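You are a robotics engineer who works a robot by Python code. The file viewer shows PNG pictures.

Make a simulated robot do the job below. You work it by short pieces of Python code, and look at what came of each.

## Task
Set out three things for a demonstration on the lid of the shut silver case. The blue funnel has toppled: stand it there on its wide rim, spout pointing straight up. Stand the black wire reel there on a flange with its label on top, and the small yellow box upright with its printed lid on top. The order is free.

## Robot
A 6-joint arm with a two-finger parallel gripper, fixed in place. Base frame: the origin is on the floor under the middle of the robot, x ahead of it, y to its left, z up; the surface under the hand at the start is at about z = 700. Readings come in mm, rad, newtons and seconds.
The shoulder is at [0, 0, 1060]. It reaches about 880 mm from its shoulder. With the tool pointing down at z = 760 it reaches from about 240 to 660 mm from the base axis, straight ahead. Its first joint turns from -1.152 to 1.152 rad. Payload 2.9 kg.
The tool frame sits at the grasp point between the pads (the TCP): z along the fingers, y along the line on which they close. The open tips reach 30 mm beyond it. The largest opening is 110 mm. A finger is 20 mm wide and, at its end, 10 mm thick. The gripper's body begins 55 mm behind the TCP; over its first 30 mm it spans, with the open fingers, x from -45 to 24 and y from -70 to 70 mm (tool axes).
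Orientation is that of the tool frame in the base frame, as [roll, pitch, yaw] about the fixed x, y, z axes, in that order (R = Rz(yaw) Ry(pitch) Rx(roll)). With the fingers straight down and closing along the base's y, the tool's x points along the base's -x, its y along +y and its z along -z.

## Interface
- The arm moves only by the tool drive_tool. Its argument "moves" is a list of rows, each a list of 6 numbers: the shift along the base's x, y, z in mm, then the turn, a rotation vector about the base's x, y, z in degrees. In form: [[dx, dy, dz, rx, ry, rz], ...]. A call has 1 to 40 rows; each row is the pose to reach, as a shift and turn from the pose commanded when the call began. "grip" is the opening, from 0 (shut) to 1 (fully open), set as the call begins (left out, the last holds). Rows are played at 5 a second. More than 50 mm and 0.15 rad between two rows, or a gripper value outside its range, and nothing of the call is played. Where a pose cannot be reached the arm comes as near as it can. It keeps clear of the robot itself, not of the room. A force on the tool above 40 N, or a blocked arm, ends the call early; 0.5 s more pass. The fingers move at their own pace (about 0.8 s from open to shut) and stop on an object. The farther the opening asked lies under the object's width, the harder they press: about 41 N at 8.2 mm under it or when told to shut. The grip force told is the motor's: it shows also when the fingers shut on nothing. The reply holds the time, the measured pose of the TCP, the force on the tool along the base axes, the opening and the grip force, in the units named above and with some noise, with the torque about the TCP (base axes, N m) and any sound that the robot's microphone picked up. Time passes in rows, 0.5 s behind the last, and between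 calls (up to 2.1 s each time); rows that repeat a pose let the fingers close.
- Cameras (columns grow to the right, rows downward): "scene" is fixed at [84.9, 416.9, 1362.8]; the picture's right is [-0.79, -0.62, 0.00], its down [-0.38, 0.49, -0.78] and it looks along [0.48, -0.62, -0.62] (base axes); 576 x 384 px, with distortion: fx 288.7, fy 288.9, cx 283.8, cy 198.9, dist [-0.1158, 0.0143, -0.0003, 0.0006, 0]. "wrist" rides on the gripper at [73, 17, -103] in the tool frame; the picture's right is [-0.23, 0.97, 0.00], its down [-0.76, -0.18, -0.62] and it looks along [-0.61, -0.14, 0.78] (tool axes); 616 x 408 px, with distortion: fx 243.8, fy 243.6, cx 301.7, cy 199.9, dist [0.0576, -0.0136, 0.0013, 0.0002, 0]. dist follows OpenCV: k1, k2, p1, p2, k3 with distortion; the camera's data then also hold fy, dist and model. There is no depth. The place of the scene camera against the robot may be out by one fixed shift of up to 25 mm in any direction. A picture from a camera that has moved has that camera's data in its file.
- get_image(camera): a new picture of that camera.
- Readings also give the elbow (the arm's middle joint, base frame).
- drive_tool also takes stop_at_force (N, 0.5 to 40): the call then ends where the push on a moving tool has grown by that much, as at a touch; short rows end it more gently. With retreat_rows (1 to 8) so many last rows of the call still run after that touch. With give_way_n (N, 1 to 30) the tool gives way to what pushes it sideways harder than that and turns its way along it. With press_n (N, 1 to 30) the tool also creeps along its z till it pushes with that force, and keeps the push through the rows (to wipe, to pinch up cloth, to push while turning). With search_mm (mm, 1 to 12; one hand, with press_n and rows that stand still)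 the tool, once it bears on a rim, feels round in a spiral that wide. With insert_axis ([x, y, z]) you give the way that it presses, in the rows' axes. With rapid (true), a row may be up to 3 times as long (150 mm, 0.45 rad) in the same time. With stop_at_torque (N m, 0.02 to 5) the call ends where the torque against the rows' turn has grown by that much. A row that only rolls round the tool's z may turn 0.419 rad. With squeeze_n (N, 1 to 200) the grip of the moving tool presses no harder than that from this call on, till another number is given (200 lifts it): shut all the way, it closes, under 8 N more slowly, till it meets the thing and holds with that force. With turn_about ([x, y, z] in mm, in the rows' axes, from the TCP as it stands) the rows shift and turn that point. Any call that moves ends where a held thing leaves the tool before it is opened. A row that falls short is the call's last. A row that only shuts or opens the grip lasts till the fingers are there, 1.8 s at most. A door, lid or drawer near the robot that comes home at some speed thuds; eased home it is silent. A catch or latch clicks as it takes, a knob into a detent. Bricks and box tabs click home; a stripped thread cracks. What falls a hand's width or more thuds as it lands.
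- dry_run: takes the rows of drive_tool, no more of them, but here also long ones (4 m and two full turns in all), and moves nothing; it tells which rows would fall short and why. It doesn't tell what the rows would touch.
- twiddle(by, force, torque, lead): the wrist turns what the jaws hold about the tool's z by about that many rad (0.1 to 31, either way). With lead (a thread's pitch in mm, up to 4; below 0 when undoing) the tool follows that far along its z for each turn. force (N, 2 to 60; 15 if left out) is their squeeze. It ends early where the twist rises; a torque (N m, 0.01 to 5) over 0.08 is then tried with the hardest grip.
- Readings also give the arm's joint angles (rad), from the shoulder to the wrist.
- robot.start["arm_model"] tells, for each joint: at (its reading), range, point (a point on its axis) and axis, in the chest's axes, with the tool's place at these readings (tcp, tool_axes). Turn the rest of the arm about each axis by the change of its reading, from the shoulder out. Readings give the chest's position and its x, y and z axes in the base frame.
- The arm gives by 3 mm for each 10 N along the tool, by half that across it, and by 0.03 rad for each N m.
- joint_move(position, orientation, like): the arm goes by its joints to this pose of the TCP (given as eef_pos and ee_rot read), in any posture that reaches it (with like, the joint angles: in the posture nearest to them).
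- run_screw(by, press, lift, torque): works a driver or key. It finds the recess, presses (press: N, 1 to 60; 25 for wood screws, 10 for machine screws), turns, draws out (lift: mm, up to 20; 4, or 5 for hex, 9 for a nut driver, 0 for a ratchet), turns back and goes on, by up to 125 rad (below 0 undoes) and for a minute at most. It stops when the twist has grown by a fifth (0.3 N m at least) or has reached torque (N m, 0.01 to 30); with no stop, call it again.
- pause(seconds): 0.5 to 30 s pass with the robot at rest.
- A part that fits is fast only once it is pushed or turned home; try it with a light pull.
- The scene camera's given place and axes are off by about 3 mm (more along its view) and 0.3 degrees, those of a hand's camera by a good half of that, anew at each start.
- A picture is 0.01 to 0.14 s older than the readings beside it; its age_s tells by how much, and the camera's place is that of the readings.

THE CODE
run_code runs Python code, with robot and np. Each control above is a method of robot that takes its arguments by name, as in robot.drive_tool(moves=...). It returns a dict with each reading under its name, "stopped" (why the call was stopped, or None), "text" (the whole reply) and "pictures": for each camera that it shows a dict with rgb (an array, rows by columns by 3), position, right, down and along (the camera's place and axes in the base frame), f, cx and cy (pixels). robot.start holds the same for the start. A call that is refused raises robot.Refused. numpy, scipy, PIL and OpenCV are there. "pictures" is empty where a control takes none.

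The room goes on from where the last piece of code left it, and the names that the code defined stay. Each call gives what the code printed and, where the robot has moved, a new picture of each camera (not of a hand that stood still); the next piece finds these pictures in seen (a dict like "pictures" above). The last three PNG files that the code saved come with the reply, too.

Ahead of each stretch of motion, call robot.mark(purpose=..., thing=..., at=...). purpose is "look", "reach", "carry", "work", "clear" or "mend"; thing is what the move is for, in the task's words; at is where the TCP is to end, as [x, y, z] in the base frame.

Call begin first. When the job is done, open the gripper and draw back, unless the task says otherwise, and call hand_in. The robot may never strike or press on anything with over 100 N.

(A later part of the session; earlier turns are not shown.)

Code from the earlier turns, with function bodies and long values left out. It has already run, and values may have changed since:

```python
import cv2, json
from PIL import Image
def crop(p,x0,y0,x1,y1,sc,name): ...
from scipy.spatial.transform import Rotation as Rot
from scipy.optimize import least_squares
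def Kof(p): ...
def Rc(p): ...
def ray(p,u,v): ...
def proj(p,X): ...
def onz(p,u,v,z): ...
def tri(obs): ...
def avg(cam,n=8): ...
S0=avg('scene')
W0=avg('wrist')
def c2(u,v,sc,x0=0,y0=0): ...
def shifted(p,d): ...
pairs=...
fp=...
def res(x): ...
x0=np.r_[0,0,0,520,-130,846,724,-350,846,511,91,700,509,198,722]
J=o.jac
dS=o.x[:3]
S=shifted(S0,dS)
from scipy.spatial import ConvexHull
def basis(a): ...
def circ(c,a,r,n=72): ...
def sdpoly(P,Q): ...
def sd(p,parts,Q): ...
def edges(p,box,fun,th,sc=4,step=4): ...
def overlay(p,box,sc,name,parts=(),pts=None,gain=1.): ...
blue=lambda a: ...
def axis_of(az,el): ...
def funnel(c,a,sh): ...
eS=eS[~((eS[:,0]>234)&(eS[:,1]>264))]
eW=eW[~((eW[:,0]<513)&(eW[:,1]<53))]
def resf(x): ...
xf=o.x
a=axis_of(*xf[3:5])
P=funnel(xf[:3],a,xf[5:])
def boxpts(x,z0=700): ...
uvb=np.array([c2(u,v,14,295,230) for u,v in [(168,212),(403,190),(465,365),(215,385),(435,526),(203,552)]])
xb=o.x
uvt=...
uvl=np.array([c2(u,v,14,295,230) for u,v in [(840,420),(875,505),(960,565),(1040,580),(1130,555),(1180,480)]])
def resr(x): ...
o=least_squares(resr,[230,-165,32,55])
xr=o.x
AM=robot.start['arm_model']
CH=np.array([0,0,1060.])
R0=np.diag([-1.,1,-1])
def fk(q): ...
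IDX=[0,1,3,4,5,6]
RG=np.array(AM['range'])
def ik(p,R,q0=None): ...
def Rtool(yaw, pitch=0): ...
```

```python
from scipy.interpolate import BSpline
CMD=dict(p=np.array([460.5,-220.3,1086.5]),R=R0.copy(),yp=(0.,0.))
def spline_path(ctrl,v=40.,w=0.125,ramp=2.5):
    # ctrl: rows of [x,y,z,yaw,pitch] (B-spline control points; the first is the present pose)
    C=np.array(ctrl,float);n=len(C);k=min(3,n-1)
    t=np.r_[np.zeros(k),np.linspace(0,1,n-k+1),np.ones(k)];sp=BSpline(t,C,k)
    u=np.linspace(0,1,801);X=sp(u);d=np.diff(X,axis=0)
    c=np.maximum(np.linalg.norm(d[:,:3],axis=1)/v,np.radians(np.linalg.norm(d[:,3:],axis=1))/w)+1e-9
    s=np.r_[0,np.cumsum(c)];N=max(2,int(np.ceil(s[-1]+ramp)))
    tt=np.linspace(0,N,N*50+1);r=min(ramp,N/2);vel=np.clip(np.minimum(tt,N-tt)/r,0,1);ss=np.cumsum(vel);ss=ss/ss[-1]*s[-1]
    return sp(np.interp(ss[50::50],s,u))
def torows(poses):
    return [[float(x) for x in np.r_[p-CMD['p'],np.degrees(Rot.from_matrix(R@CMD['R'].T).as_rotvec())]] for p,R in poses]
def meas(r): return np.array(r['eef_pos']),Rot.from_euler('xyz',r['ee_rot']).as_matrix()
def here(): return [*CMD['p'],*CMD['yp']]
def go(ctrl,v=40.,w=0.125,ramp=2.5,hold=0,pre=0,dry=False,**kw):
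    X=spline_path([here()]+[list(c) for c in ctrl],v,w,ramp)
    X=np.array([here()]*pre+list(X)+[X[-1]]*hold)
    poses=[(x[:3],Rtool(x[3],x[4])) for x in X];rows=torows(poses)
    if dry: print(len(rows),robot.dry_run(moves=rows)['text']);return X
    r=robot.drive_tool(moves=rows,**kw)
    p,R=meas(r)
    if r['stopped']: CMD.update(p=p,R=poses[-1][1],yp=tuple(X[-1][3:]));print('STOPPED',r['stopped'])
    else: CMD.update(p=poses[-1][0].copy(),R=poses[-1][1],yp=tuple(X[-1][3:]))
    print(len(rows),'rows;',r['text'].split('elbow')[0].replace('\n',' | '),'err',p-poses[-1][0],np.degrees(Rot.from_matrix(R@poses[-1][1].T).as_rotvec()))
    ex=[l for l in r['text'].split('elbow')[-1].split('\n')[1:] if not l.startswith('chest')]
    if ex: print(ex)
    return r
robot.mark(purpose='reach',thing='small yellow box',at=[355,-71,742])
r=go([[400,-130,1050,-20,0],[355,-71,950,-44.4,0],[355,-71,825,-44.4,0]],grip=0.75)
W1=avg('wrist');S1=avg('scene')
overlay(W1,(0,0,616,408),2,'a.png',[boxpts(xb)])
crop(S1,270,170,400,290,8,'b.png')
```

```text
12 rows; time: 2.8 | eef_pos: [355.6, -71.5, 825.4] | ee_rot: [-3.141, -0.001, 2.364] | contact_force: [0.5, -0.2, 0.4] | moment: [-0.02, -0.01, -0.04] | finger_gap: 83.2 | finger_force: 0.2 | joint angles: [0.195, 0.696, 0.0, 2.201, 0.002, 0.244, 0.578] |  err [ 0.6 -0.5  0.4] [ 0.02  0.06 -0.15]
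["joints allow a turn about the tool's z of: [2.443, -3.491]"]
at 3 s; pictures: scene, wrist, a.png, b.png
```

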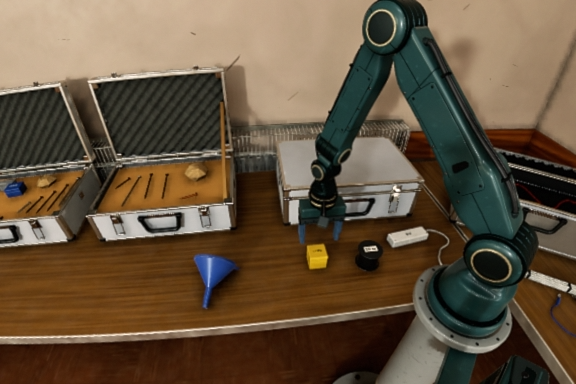

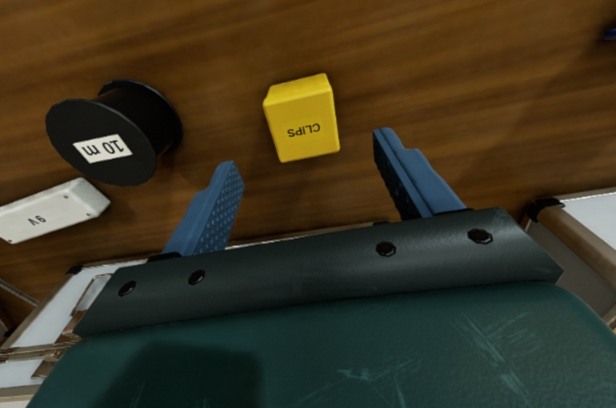

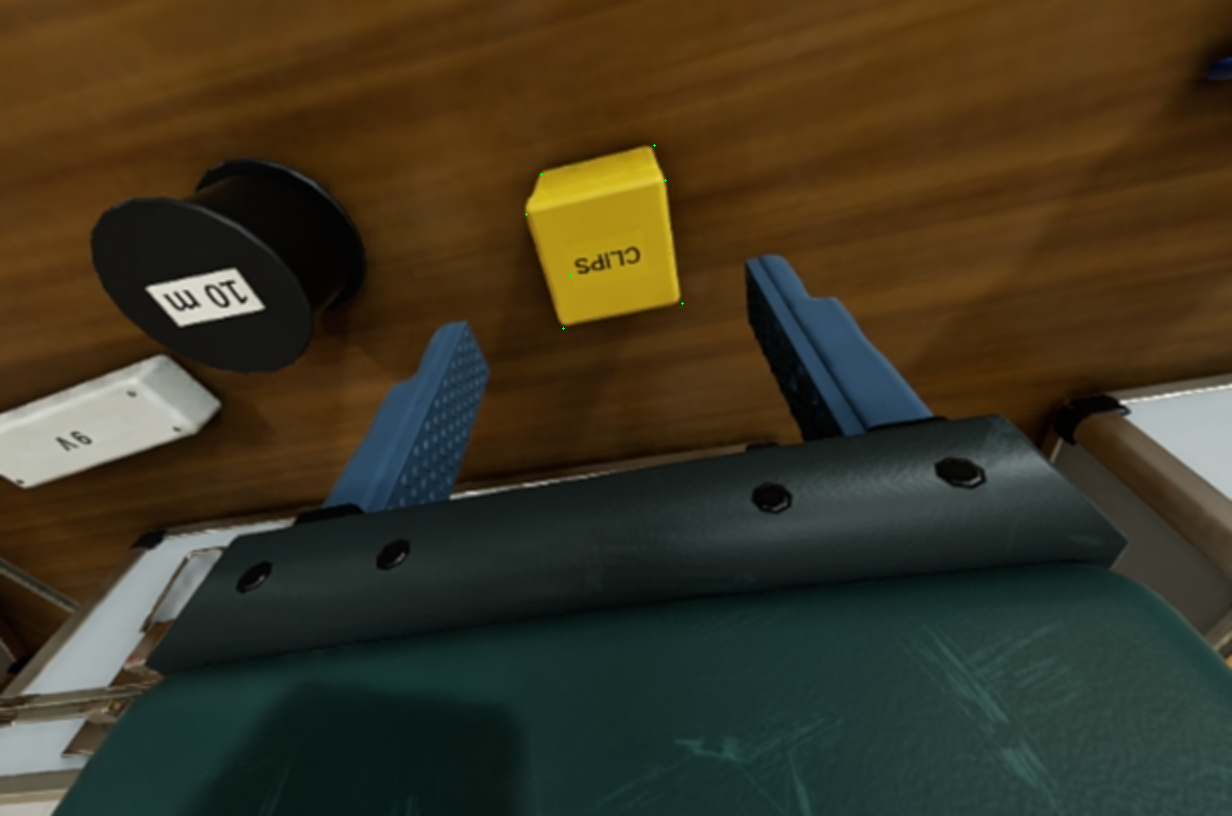

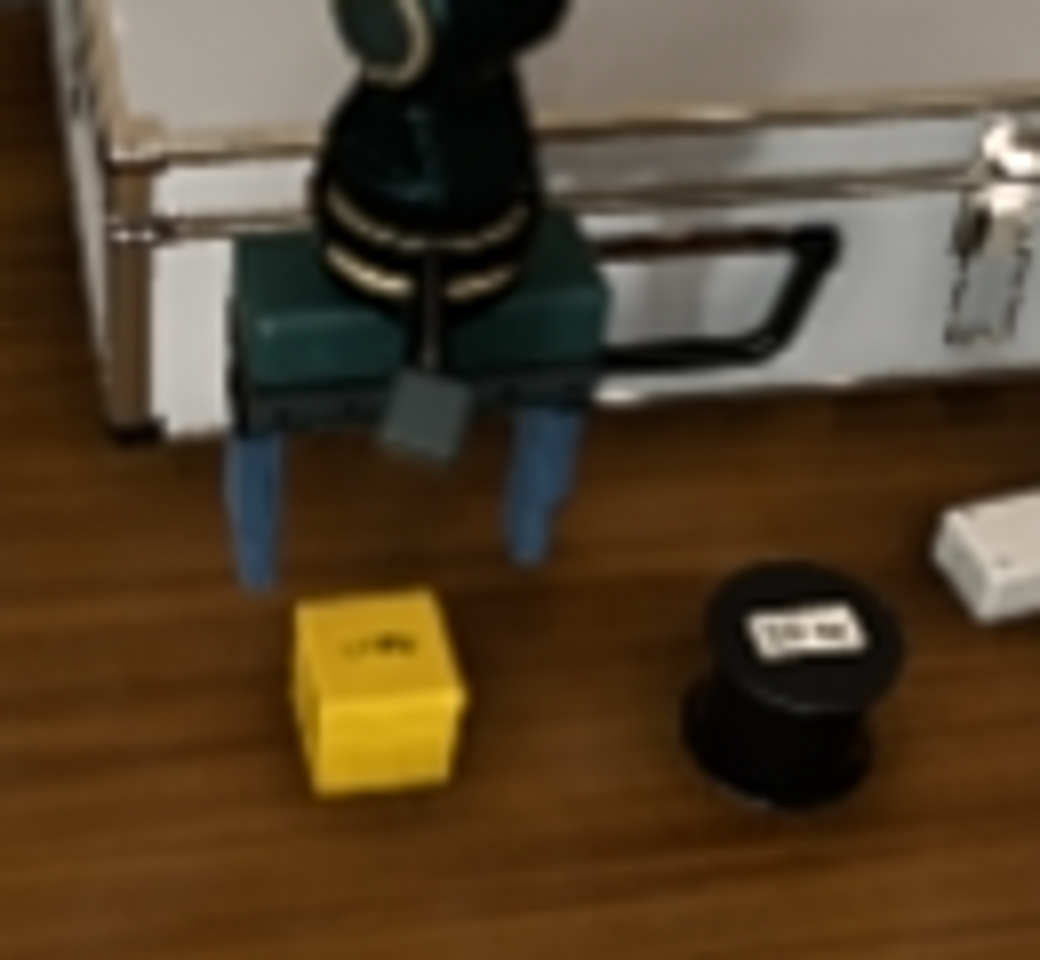

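```python
crop(W1,245,55,365,175,8,'a.png')
uvw=np.array([c2(u,v,2) for u,v in [(681,303),(561,326),(525,211),(666,180),(541,173),(654,145)]])
def rb(x): 
    P=boxpts(x[:6],x[6]);return np.r_[(proj(S,P[[0,1,2,3,6,7]])-uvb).ravel(),(proj(W1,P[[0,1,2,3,6,7]])-uvw).ravel()]
o=least_squares(rb,np.r_[xb,700]);print(o.x,np.degrees(o.x[2]),o.fun);xb2=o.x
wt=np.array([c2(u,v,2) for u,v in [(91,240),(110,208),(150,197),(210,208),(270,245),(305,295),(313,330),(295,362),(250,373),(190,358),(130,319),(100,278)]])
wl=np.array([c2(u,v,2) for u,v in [(200,182),(215,165),(245,158),(290,169),(335,200),(360,235),(367,265),(358,290)]])
def resr(x):
    T=[np.r_[circ([x[0],x[1],x[3]],[0,0,1],x[2])]];B=[np.r_[circ([x[0],x[1],x[4]],[0,0,1],x[2])]]
    return np.r_[sd(S,T,uvt),sd(S,B,uvl),sd(W1,T,wt),sd(W1,B,wl)]
o=least_squares(resr,[235,-165,35,755,700]);xr=o.x;print('reel',xr,o.fun)
overlay(W1,(30,60,210,200),6,'b.png',[circ([xr[0],xr[1],z],[0,0,1],xr[2]) for z in xr[3:5]],gain=1.8)
```

```text
[354.72 -70.63   0.78  49.53  46.78  51.62 700.68] 44.73439502949397 [ 0.35  0.01  0.42  0.02 -0.3  -0.1  -0.    0.2   0.07  0.06 -0.21 -0.08  0.08  0.02  0.02  0.01  0.23  0.28 -0.14 -0.2  -0.23 -0.25  0.11  0.14]
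reel [ 235.29 -163.3    35.65  756.04  701.37] [-0.22 -0.29  0.12  0.14 -0.19 -0.37 -0.09  0.21 -0.07 -0.09  0.07  0.07 -0.01  0.2   0.23 -0.24 -0.2   0.77  1.   -0.52 -0.09  0.13  0.13  0.    0.45  0.05
 -0.38  0.1  -0.22 -0.48 -0.13  0.27  0.31 -0.68]
at 3 s; pictures: a.png, b.png
```

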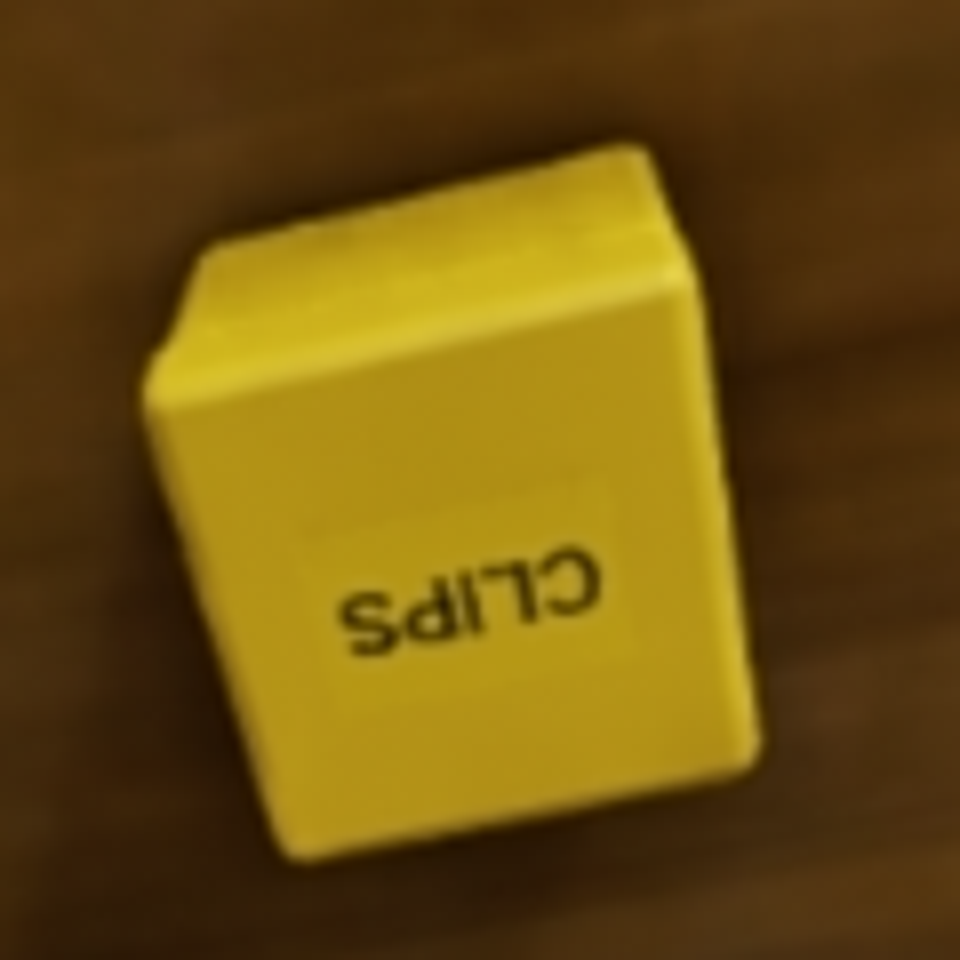

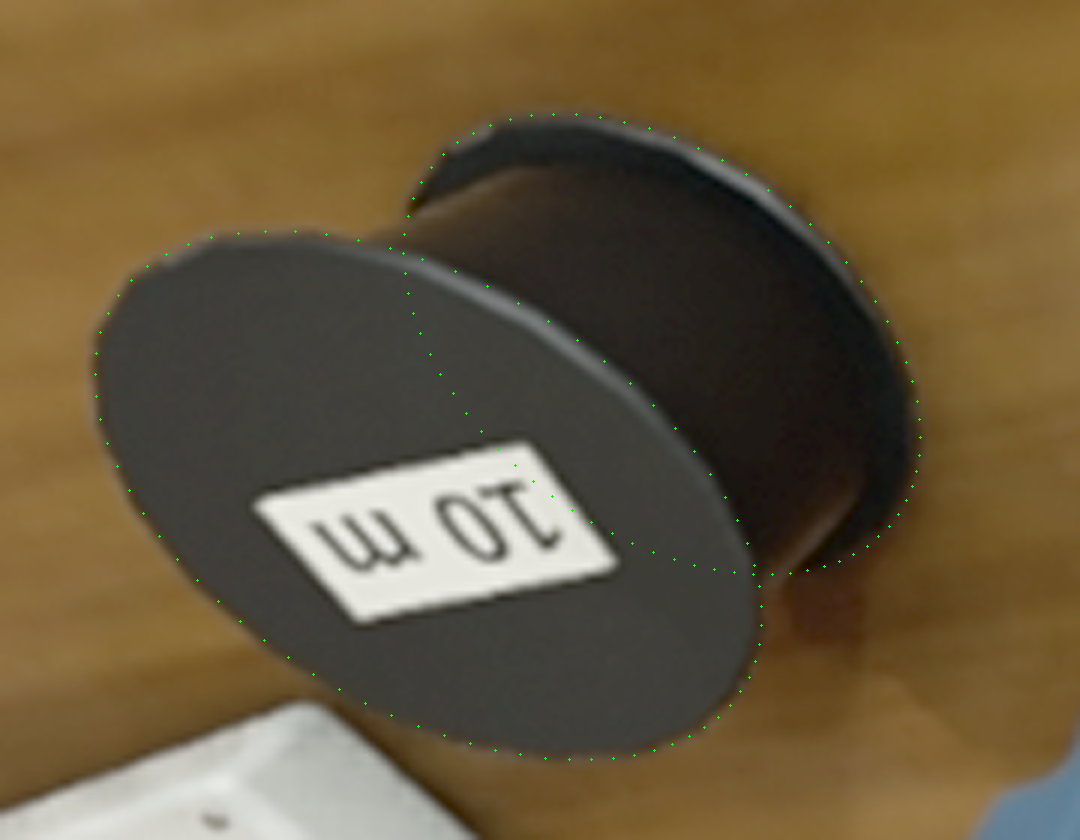

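```python
r=go([[354.7,-70.6,742,-45.2,0]],v=30)
r=robot.drive_tool(moves=[[0]*6],grip=0,squeeze_n=20);print(r['text'])
```

```text
6 rows; time: 4.5 | eef_pos: [354.3, -70.1, 741.4] | ee_rot: [-3.139, -0.002, 2.35] | contact_force: [0.2, -0.3, 0.3] | moment: [-0.03, 0.03, -0.03] | finger_gap: 83.2 | finger_force: 0.0 | joint angles: [0.194, 0.937, 0.0, 2.14, 0.002, 0.066, 0.599] |  err [-0.4  0.5 -0.6] [-0.02  0.19 -0.15]
["joints allow a turn about the tool's z of: [2.269, -3.491]"]
time: 6.7
eef_pos: [354.6, -70.0, 741.3]
ee_rot: [-3.139, -0.002, 2.35]
contact_force: [-0.2, -0.4, 0.3]
mean force: [-0.13, 0.09, 0.12]
moment: [0.02, 0.02, 0.03]
finger_gap: 50.5
finger_force: 20.7
joint angles: [0.194, 0.939, 0.0, 2.138, 0.002, 0.068, 0.599]
elbow: [308.2, -60.2, 1254.7]
joints allow a turn about the tool's z of: [2.269, -3.491]
chest position: [-0.2, 0.2, 1060.2]
chest axes: [[1.0, 0.0, 0.0], [0.0, 1.0, 0.0], [0.0, 0.0, 1.0]]
at 7 s; pictures: scene, wrist
```

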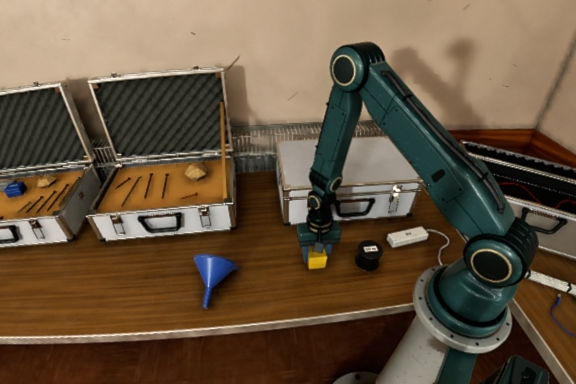

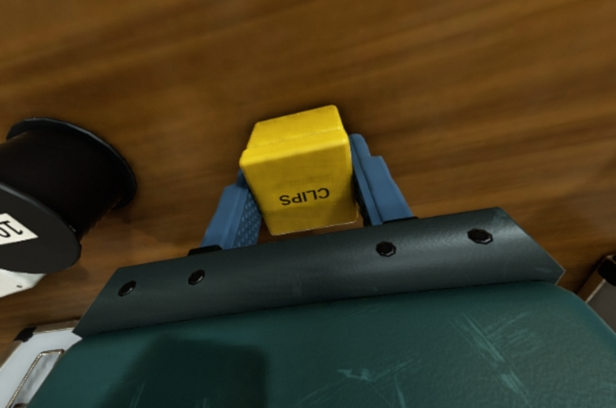

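```python
robot.mark(purpose='carry',thing='small yellow box',at=[437,-385,896])
c=[[354.7,-70.6,850,-45.2,0],[356,-80,960,-45.2,0],[400,-240,975,-45.5,0],[437,-385,965,-45.7,0],[437,-385,908,-45.7,0]]
X=spline_path([here()]+c);print(np.c_[X[:,:3],(X[:,:2]-[522,-130])@[-.69,.72]])
r=go(c)
if not r['stopped'] and r['finger_gap']>45:
    r=go([[437,-385,886,-45.7,0]],v=2.5,ramp=1,stop_at_force=3)
```

```text
[[ 354.7   -70.61  749.99  158.2 ]
 [ 354.73  -70.77  773.65  158.06]
 [ 354.9   -71.68  810.92  157.29]
 [ 355.46  -74.32  849.99  155.  ]
 [ 356.97  -80.73  888.56  149.34]
 [ 360.76  -95.71  924.33  135.94]
 [ 368.25 -123.95  949.84  110.44]
 [ 377.85 -159.53  962.74   78.2 ]
 [ 387.92 -196.96  968.2    44.31]
 [ 398.   -234.76  969.9    10.14]
 [ 407.97 -272.63  969.7   -24.01]
 [ 417.8  -310.42  966.9   -58.01]
 [ 427.33 -347.29  958.1   -91.12]
 [ 434.8  -376.38  937.16 -117.23]
 [ 436.88 -384.53  915.66 -124.53]
 [ 437.   -385.    908.   -124.95]]
16 rows; time: 10.4 | eef_pos: [434.9, -386.1, 907.7] | ee_rot: [3.14, 0.0, 2.34] | contact_force: [0.4, -0.9, -0.7] | moment: [-0.02, 0.01, -0.03] | finger_gap: 50.5 | finger_force: 20.3 | joint angles: [0.726, 0.909, 0.0, 1.264, 0.002, 0.967, 0.075] |  err [-2.1 -1.1 -0.3] [ 0.06 -0.07 -0.23]
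["joints allow a turn about the tool's z of: [2.793, -2.967]"]
STOPPED stopped in row 6: the force on the tool changed by as much as was asked; the commanded pose now lies on the row's line, as far along as the tool got
10 rows; time: 12.0 | eef_pos: [437.0, -385.7, 900.3] | ee_rot: [-3.141, 0.0, 2.34] | contact_force: [-0.5, -0.1, 0.0] | moment: [0.01, 0.02, 0.02] | finger_gap: 50.5 | finger_force: 20.3 | joint angles: [0.723, 0.923, 0.0, 1.265, 0.002, 0.955, 0.077] |  err [ 0.  -0.7 14.3] [-0.02  0.02 -0.23]
["joints allow a turn about the tool's z of: [2.793, -2.967]", "stopped in row 6: the force on the tool changed by as much as was asked; the commanded pose now lies on the row's line, as far along as the tool got"]
at 12 s; pictures: scene, wrist
```

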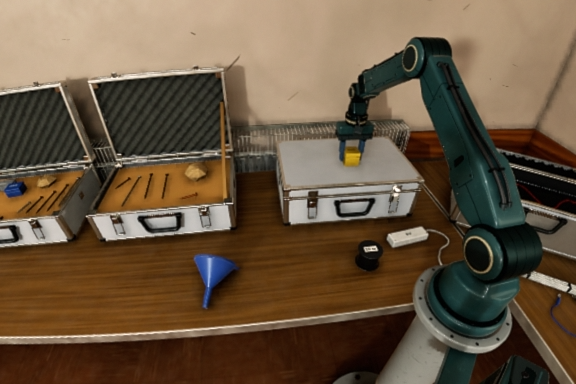

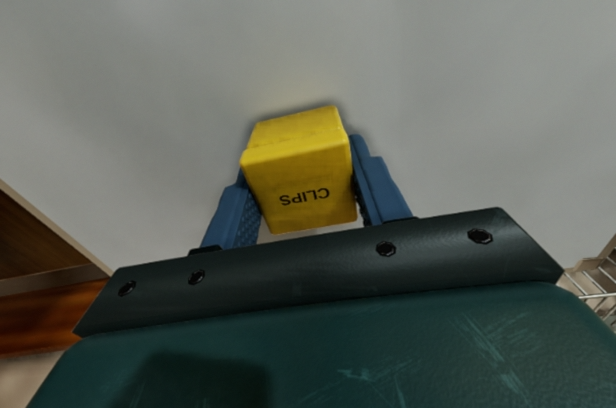

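```python
g=robot.get_image(camera='wrist');print(g['text'],g.keys())
W2=avg('wrist');S2=avg('scene')
crop(W2,536,225,616,305,10,'a.png');crop(W0,240,205,300,265,12,'b.png');crop(W2,210,80,390,240,6,'c.png')
```

```text
taken dict_keys(['stopped', 'text', 'taken', 'pictures'])
at 12 s; pictures: a.png, b.png, c.png
```

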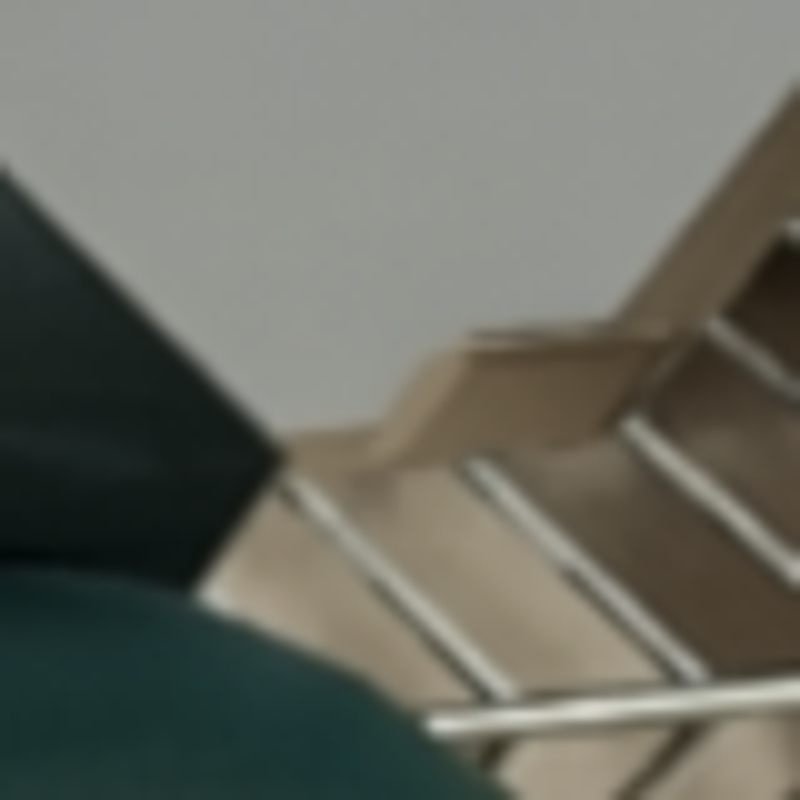

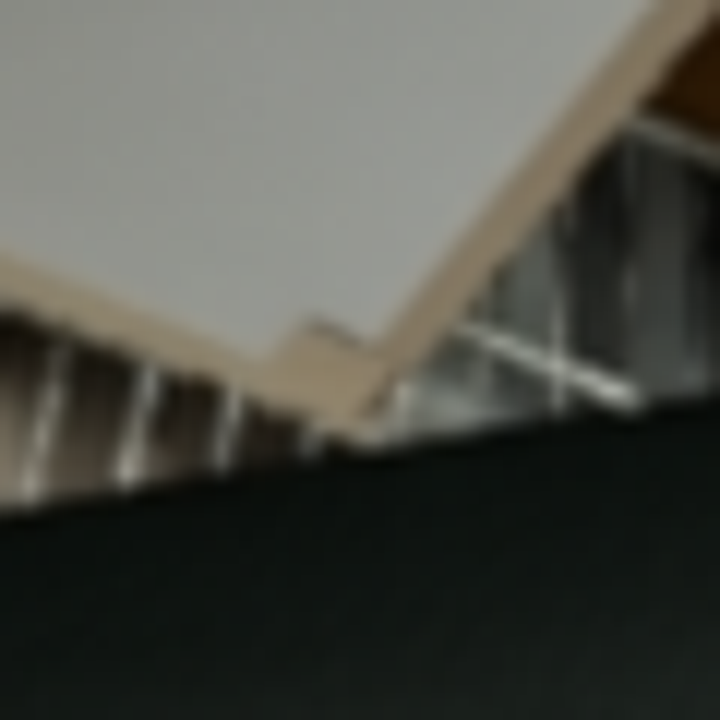

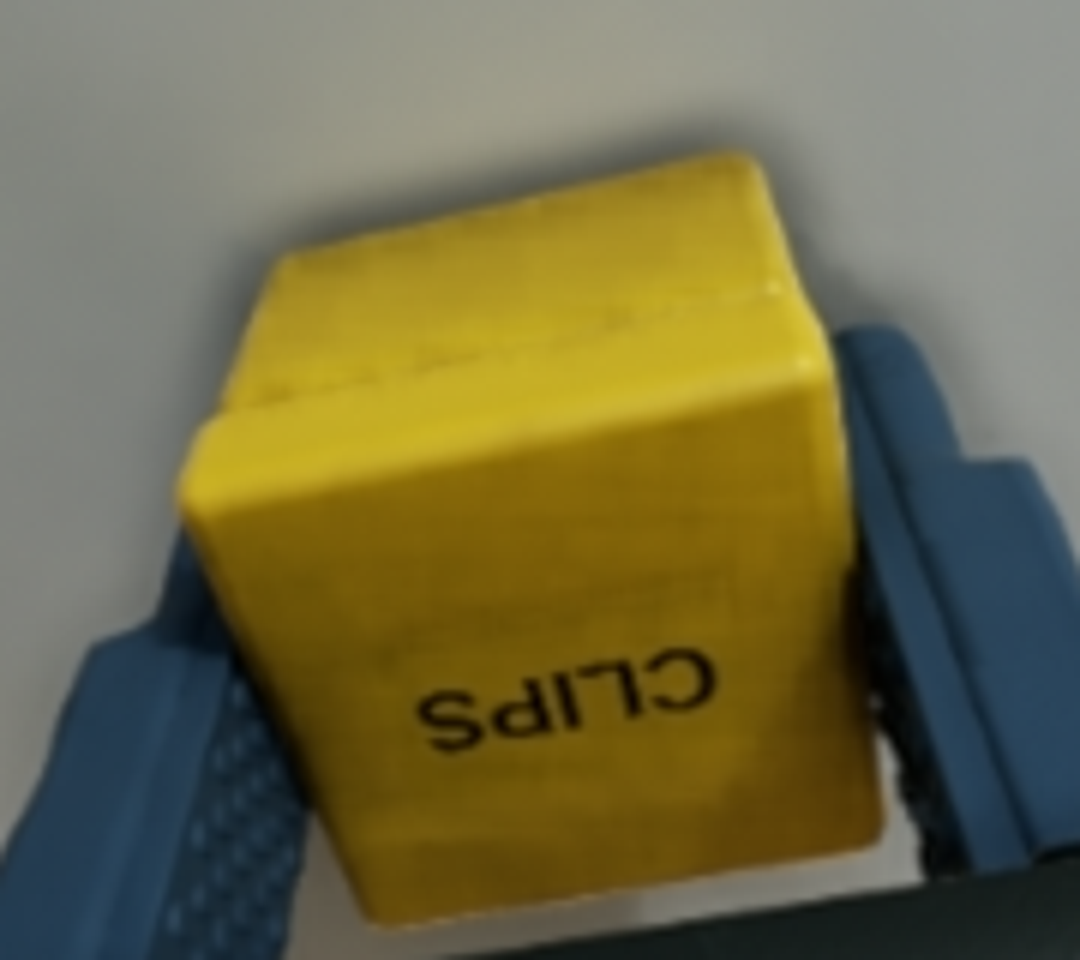

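```python
print(tri([(W2,*c2(468,332,10,536,225)),(W0,*c2(313,315,12,240,205))]))
print(tri([(W2,*c2(612,320,10,536,225)),(W0,*c2(372,340,12,240,205))]))
print(tri([(W2,*c2(620,435,10,536,225)),(W0,*c2(350,432,12,240,205))]))
```

```text
(array([ 706.26, -349.69,  855.42]), [0.1, 0.1])
(array([ 714.03, -342.32,  855.52]), [0.3, 0.3])
(array([ 732.49, -350.94,  856.41]), [0.9, 0.9])
at 12 s; pictures: none, as the robot has not moved
```

```python
CMD['p']=np.array([437,-385,900.3])
robot.mark(purpose='clear',thing='small yellow box',at=[437,-385,965])
r=robot.drive_tool(moves=[[0]*6],grip=0.92);print(r['text'])
W3=avg('wrist')
crop(W3,210,80,390,240,6,'c.png')
robot.mark(purpose='reach',thing='black wire reel',at=[235,-163,746])
c=[[437,-385,975,-45.7,0],[400,-345,990,-45.7,0],[250,-178,980,-45.7,0],[235.3,-163.3,910,-45.7,0],[235.3,-163.3,825,-45.7,0]]
X=spline_path([here()]+c);print(np.c_[X[:,:3],(X[:,:2]-[522,-130])@[-.69,.72]])
```

```text
time: 13.2
eef_pos: [437.1, -385.7, 900.2]
ee_rot: [-3.141, 0.0, 2.34]
contact_force: [0.0, 0.6, -0.3]
mean force: [-0.05, 0.01, -0.01]
moment: [0.04, 0.0, -0.01]
finger_gap: 101.3
finger_force: 0.0
joint angles: [0.723, 0.923, 0.0, 1.264, 0.003, 0.955, 0.075]
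elbow: [232.9, -204.2, 1257.5]
joints allow a turn about the tool's z of: [2.793, -2.967]
chest position: [-0.2, 0.2, 1060.2]
chest axes: [[1.0, 0.0, 0.0], [0.0, 1.0, 0.0], [0.0, 0.0, 1.0]]
[[ 436.93 -384.93  907.9  -124.85]
 [ 435.69 -383.58  930.3  -123.02]
 [ 427.51 -374.68  963.25 -110.97]
 [ 406.19 -351.34  981.28  -79.46]
 [ 381.3  -323.91  984.75  -42.53]
 [ 356.34 -296.28  984.97   -5.42]
 [ 331.44 -268.66  983.11   31.66]
 [ 306.67 -241.21  978.68   68.51]
 [ 282.35 -214.3   970.33  104.66]
 [ 259.82 -189.56  954.37  138.02]
 [ 244.29 -172.76  925.53  160.84]
 [ 237.73 -165.81  889.66  170.36]
 [ 235.67 -163.67  854.49  173.32]
 [ 235.32 -163.32  832.3   173.82]
 [ 235.3  -163.3   825.    173.85]]
at 13 s; pictures: scene, wrist, c.png
```

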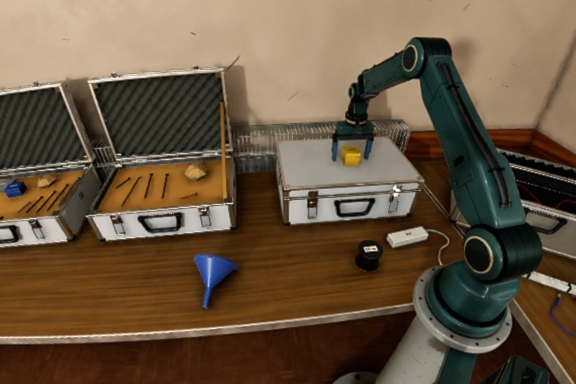

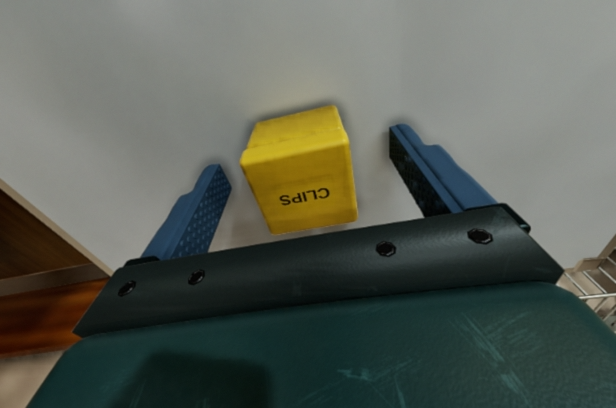

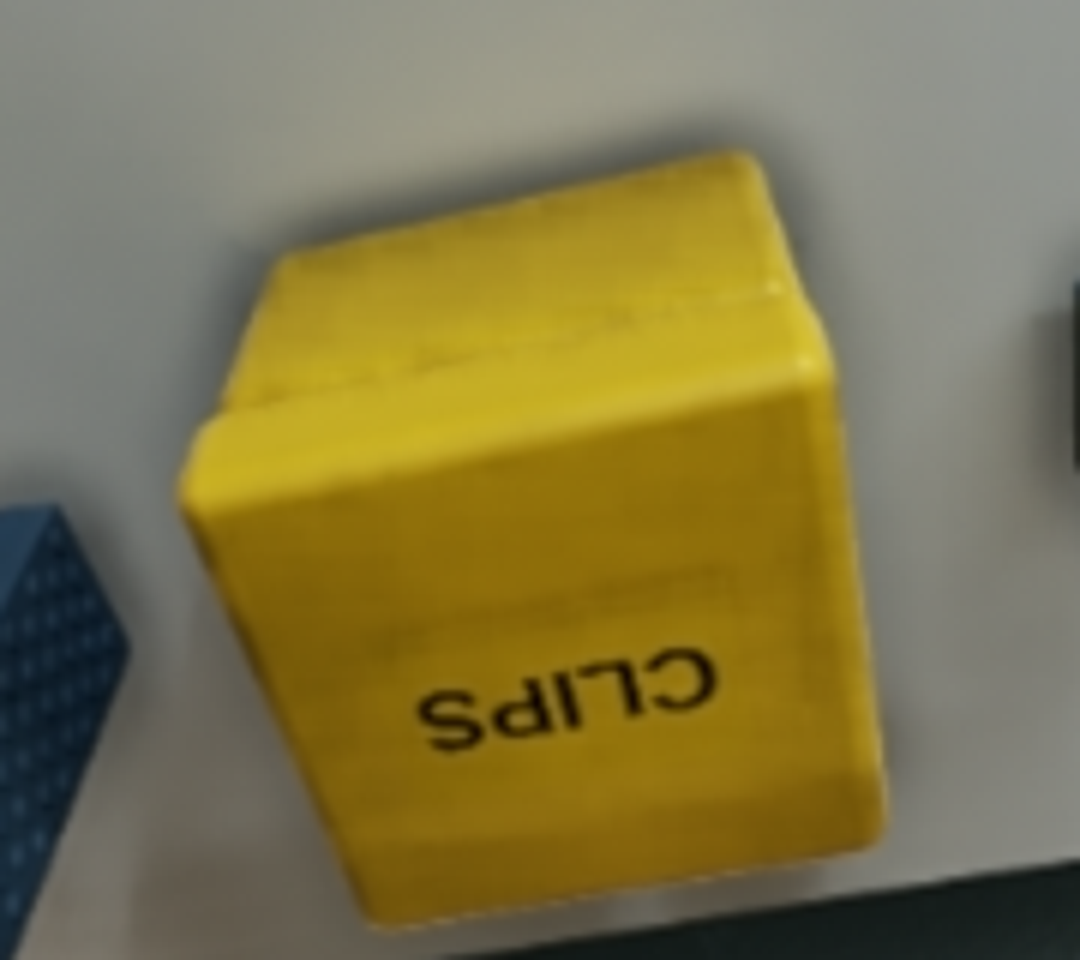

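```python
c=[[437,-385,975,-45.7,0],[400,-345,990,-45.7,0],[245,-173,975,-45.7,0],[235.3,-163.3,890,-45.7,0],[235.3,-163.3,820,-45.7,0],[235.3,-163.3,746,-45.7,0]]
X=go(c,ramp=3.5,dry=True);print(X[:,:3])
```

```text
18 every row is in reach
[[ 436.97 -384.96  905.79]
 [ 436.37 -384.32  922.02]
 [ 432.73 -380.36  948.44]
 [ 417.26 -363.5   975.48]
 [ 392.58 -336.42  983.21]
 [ 367.27 -308.52  983.88]
 [ 342.02 -280.59  982.51]
 [ 316.86 -252.75  979.17]
 [ 291.93 -225.15  973.18]
 [ 267.74 -198.42  962.41]
 [ 247.5  -176.2   940.37]
 [ 238.31 -166.33  905.62]
 [ 236.16 -164.16  868.08]
 [ 235.49 -163.49  830.41]
 [ 235.32 -163.32  794.13]
 [ 235.3  -163.3   767.32]
 [ 235.3  -163.3   751.28]
 [ 235.3  -163.3   746.  ]]
at 13 s; pictures: scene, wrist
```

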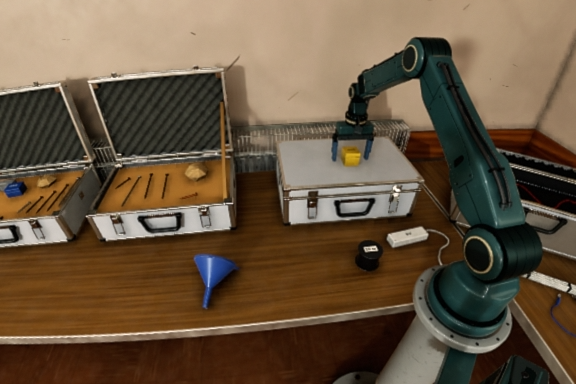

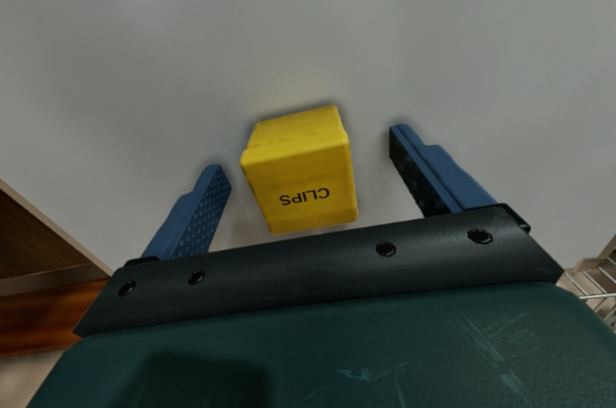

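```python
r=go(c,ramp=3.5)
W4=avg('wrist')
overlay(W4,(150,50,450,270),4,'a.png',[circ([xr[0],xr[1],z],[0,0,1],xr[2]) for z in xr[3:5]],gain=1.6)
```

```text
18 rows; time: 17.3 | eef_pos: [236.0, -163.2, 746.1] | ee_rot: [-3.141, 0.0, 2.34] | contact_force: [-0.9, 0.8, -0.5] | moment: [-0.02, -0.01, 0.0] | finger_gap: 101.3 | finger_force: 0.1 | joint angles: [0.604, 0.915, 0.0, 2.389, 0.002, -0.164, 0.195] |  err [0.7 0.1 0.1] [-0.02  0.02 -0.23]
["joints allow a turn about the tool's z of: [2.793, -3.142]"]
at 17 s; pictures: scene, wrist, a.png
```

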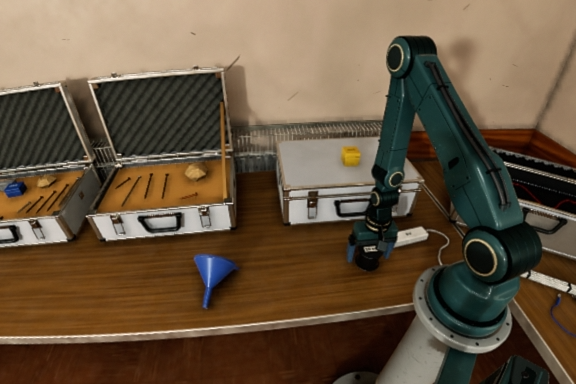

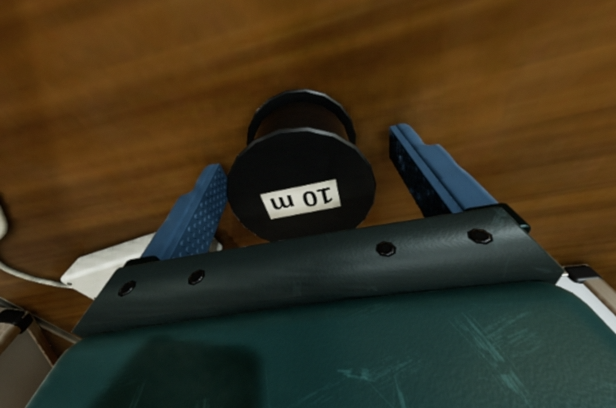

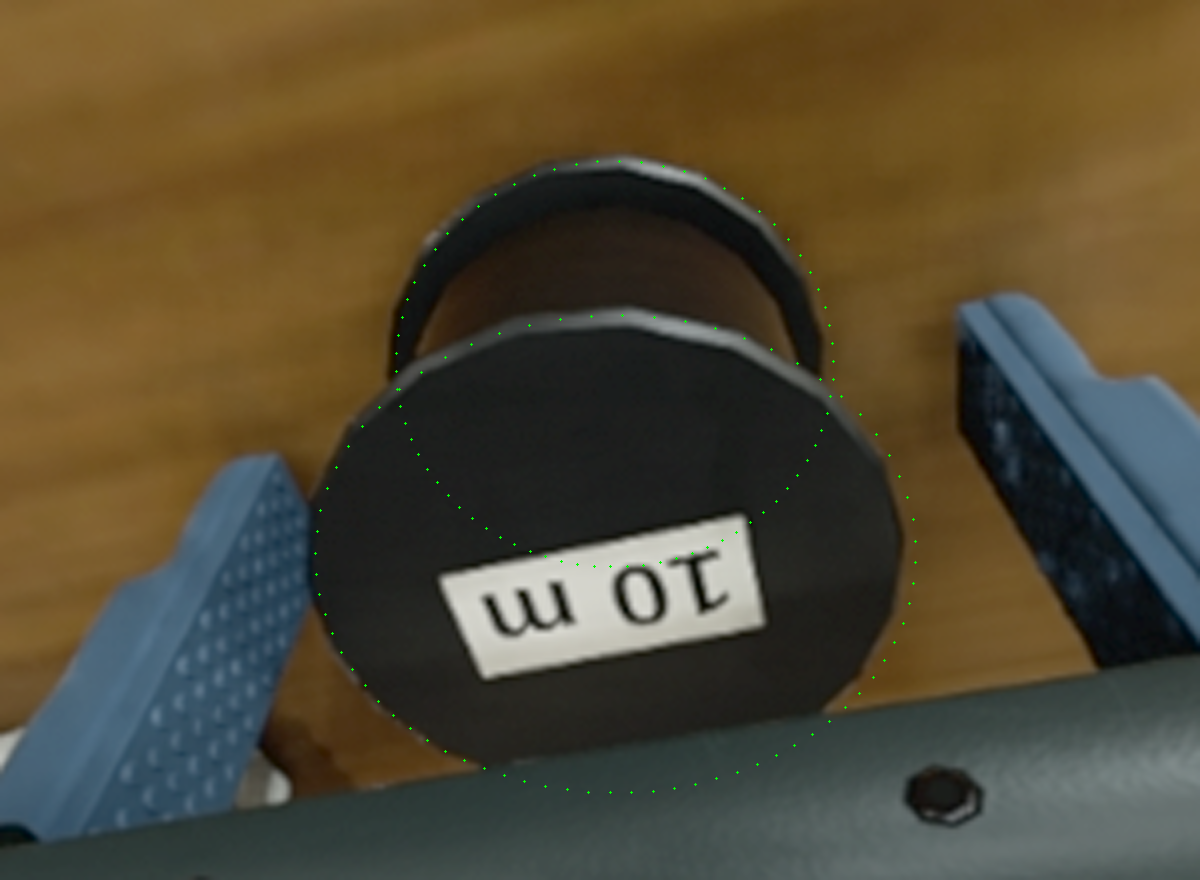

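```python
r=robot.drive_tool(moves=[[0]*6],grip=0,squeeze_n=25);print(r['finger_gap'],r['finger_force'],r['eef_pos'],r['contact_force'])
W5=avg('wrist',2)
assert 62<r['finger_gap']<75
robot.mark(purpose='carry',thing='black wire reel',at=[354,-466,905])
c=[[235.3,-163.3,850,-45.7,0],[238,-170,962,-45.7,0],[295,-320,980,-45.7,0],[354,-466,970,-45.7,0],[354,-466,912,-45.7,0]]
r=go(c,ramp=3)
if not r['stopped'] and r['finger_gap']>62:
    r=go([[354,-466,898,-45.7,0]],v=2.5,ramp=1,stop_at_force=3)
W6=avg('wrist',4)
crop(np.hstack([W5['rgb'][50:270,180:430],W6['rgb'][50:270,180:430]]),0,0,500,220,3,'a.png')
```

```text
71.2 23.9 [236.0, -163.0, 746.0] [0.2, -0.1, 0.0]
17 rows; time: 23.0 | eef_pos: [355.6, -466.4, 910.8] | ee_rot: [-3.141, 0.0, 2.34] | contact_force: [-0.5, 0.2, -1.6] | moment: [0.03, 0.03, -0.01] | finger_gap: 71.1 | finger_force: 23.9 | joint angles: [0.92, 0.918, 0.0, 1.239, 0.003, 0.983, -0.12] |  err [ 1.6 -0.4 -1.2] [-0.02  0.02 -0.23]
["joints allow a turn about the tool's z of: [3.142, -2.793]"]
STOPPED stopped in row 6: the force on the tool changed by as much as was asked; the commanded pose now lies on the row's line, as far along as the tool got
7 rows; time: 24.8 | eef_pos: [354.1, -466.0, 904.7] | ee_rot: [-3.141, 0.001, 2.34] | contact_force: [0.2, 0.5, 0.1] | moment: [-0.01, -0.04, -0.02] | finger_gap: 71.1 | finger_force: 23.4 | joint angles: [0.92, 0.925, 0.0, 1.246, 0.003, 0.97, -0.12] |  err [0.1 0.  6.7] [-0.06 -0.02 -0.23]
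["joints allow a turn about the tool's z of: [3.142, -2.793]", "stopped in row 6: the force on the tool changed by as much as was asked; the commanded pose now lies on the row's line, as far along as the tool got"]
at 25 s; pictures: scene, wrist, a.png
```

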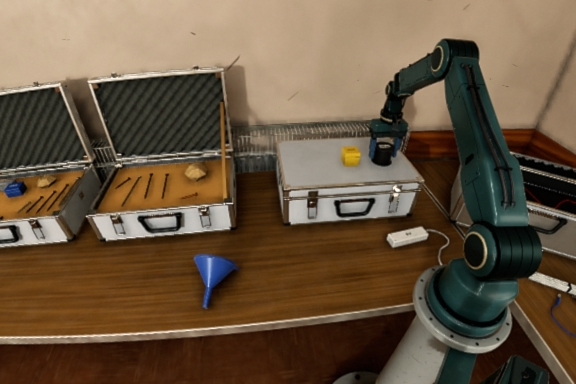

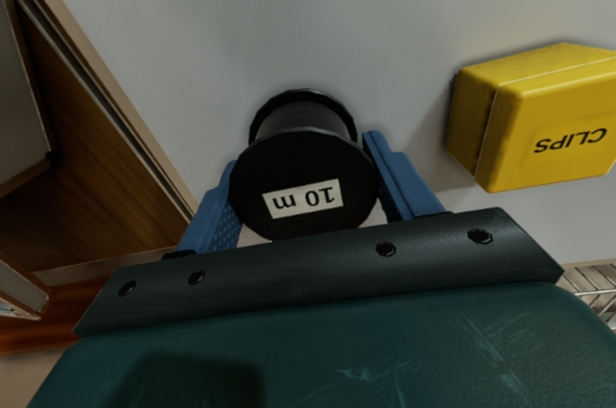

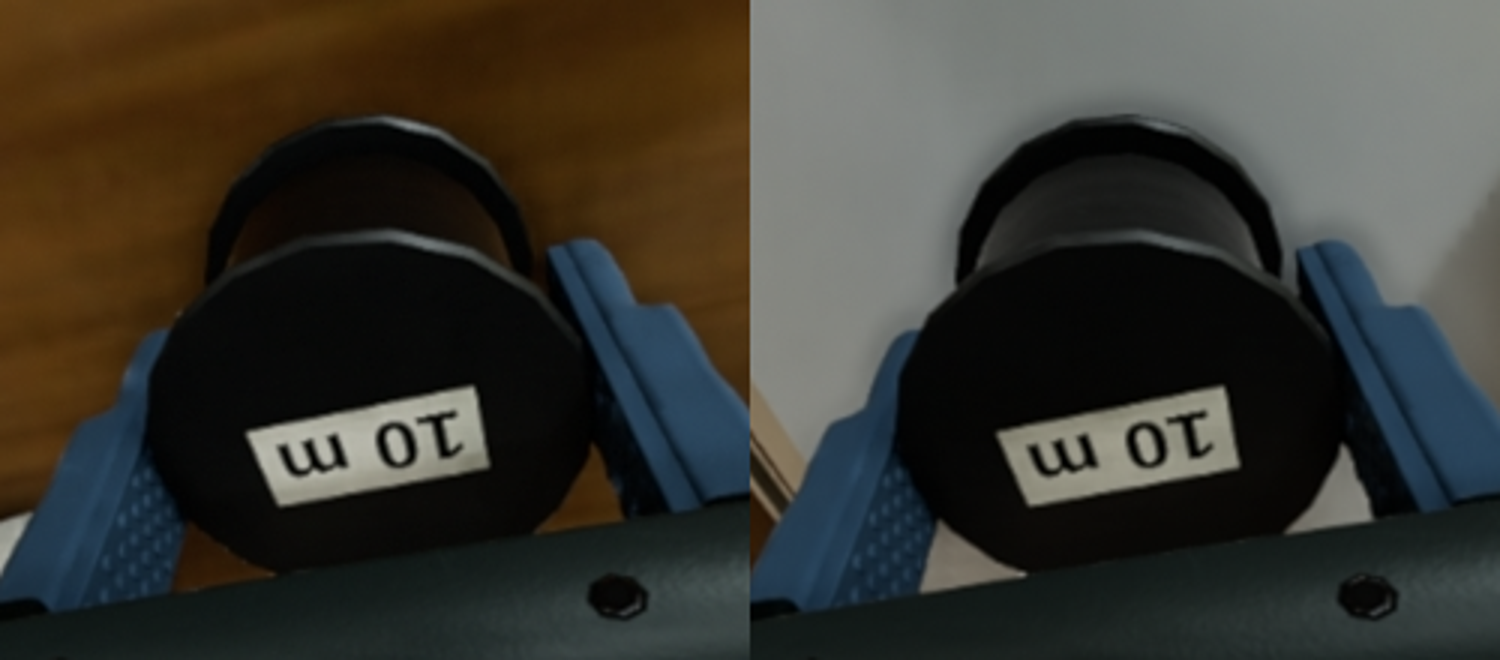

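```python
CMD['p']=np.array([354,-466,904.7])
robot.mark(purpose='clear',thing='black wire reel',at=[354,-466,975])
r=robot.drive_tool(moves=[[0]*6],grip=0.86);print(r['finger_gap'],r['eef_pos'])
PH=48
af=axis_of(*xf[3:5]);Pg=xf[:3]+af*95;tz=Rtool(121,-PH)[:,2];G=Pg-21*tz;PRE=G-45*tz+[0,0,20];print(G,PRE)
c=[[354,-466,975,-45.7,0],[360,-455,1010,-43,0],[440,-230,1020,15,-8],[455,80,960,85,-30],[455,255,870,121,-PH],[*PRE,121,-PH]]
X=go(c,w=.135,ramp=3,dry=True)
q=np.array(r['joint angles'])
for x in X:
    q,e=ik(x[:3],Rtool(*x[3:]),q);print(x,np.degrees(q).round(),round(e,1))
```

```text
94.9 [354.1, -466.0, 904.7]
[497.3  224.08 731.72] [480.07 252.74 781.83]
29 every row is in reach
[ 354.01 -465.98  911.41  -45.7    -0.  ] [53. 52.  0. 71.  0. 56. -7.] 0.0
[ 354.2  -465.59  931.29  -45.6    -0.  ] [53. 51.  0. 71.  0. 59. -7.] 0.0
[ 355.74 -462.11  964.06  -44.72   -0.07] [52. 48.  0. 69.  0. 63. -8.] 0.0
[ 363.86 -441.58  994.82  -39.48   -0.65] [ 50.  45.   0.  70.   0.  66. -11.] 0.0
[ 374.83 -412.07 1004.83  -31.91   -1.61] [ 47.  42.   0.  73.   1.  66. -17.] 0.0
[ 385.27 -382.56 1009.48  -24.34   -2.65] [ 44.  40.   0.  76.   2.  66. -22.] 0.0
[ 395.04 -352.88 1011.94  -16.79   -3.78] [ 41.  38.   0.  79.   4.  66. -27.] 0.0
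[ 404.08 -322.96 1012.96   -9.26   -5.03] [ 37.  37.   0.  81.   6.  66. -33.] 0.0
[ 412.32 -292.79 1012.83   -1.74   -6.39] [ 33.  36.   0.  84.   8.  66. -39.] 0.0
[ 419.73 -262.33 1011.72    5.75   -7.86] [ 29.  35.   0.  86.  11.  65. -44.] 0.0
[ 426.23 -231.58 1009.7    13.22   -9.47] [ 24.  34.   0.  88.  14.  65. -50.] 0.0
[ 431.76 -200.51 1006.8    20.65  -11.21] [ 20.  34.   0.  89.  17.  64. -55.] 0.0
[ 436.36 -169.13 1003.05   28.06  -13.09] [ 15.  34.   0.  91.  20.  64. -61.] 0.0
[ 440.17 -137.49  998.48   35.43  -15.09] [ 10.  34.   0.  92.  24.  63. -66.] 0.0
[ 443.31 -105.63  993.08   42.76  -17.21] [  4.  34.   0.  93.  27.  62. -70.] 0.0
[445.88 -73.57 986.84  50.06 -19.44] [ -1.  35.   0.  94.  31.  61. -75.] 0.0
[447.97 -41.33 979.75  57.33 -21.79] [ -7.  36.   0.  95.  34.  59. -79.] 0.0
[449.65  -8.93 971.74  64.56 -24.24] [-12.  37.   0.  95.  37.  58. -83.] 0.0
[451.    23.62 962.77  71.75 -26.81] [-18.  39.   0.  94.  41.  56. -87.] 0.0
[452.06  56.29 952.74  78.9  -29.5 ] [-23.  41.   0.  94.  44.  54. -90.] 0.0
[452.93  89.08 941.54  86.01 -32.3 ] [-28.  44.   0.  93.  47.  52. -94.] 0.0
[453.76 121.96 928.73  93.06 -35.23] [-33.  47.   0.  91.  50.  50. -97.] 0.0
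[454.87 154.88 913.39 100.07 -38.26] [ -38.   51.    0.   89.   53.   47. -101.] 0.0
[456.8  187.75 893.85 107.03 -41.38] [ -43.   55.    0.   86.   56.   44. -104.] 0.0
[460.3  217.85 868.63 113.39 -44.33] [ -46.   60.    0.   82.   58.   41. -106.] 0.0
[466.23 240.6  837.09 118.23 -46.64] [ -48.   66.    0.   77.   60.   38. -108.] 0.0
[473.31 250.83 806.88 120.48 -47.74] [ -49.   71.    0.   73.   60.   36. -109.] 0.0
[478.33 252.75 788.04 120.97 -47.98] [ -49.   74.    0.   70.   60.   35. -109.] 0.0
[480.07 252.74 781.83 121.   -48.  ] [ -49.   75.    0.   69.   60.   35. -110.] 0.0
at 25 s; pictures: scene, wrist
```

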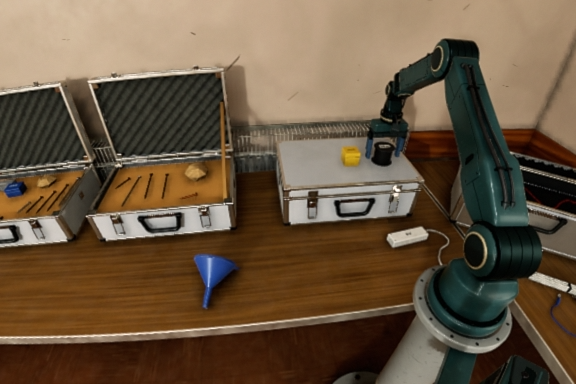

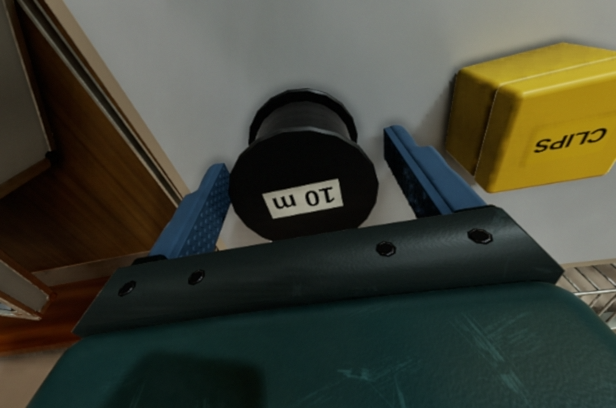

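```python
robot.mark(purpose='reach',thing='blue funnel',at=[float(v) for v in G.round()])
r=go(c,w=.135,ramp=3)
W7=avg('wrist');S7=avg('scene')
overlay(W7,(0,0,616,408),2,'a.png',funnel(xf[:3],af,xf[5:]))
crop(W7,160,0,460,260,4,'b.png')
```

```text
29 rows; time: 31.5 | eef_pos: [479.4, 251.8, 780.6] | ee_rot: [3.138, -0.842, -1.03] | contact_force: [-0.4, -0.4, -0.2] | moment: [0.0, 0.0, -0.03] | finger_gap: 94.9 | finger_force: 0.1 | joint angles: [-0.85, 1.309, 0.0, 1.203, 1.052, 0.618, -1.915] |  err [-0.67 -0.94 -1.23] [-0.28 -0.01 -0.17]
["joints allow a turn about the tool's z of: [4.887, -1.047]"]
at 32 s; pictures: scene, wrist, a.png, b.png
```

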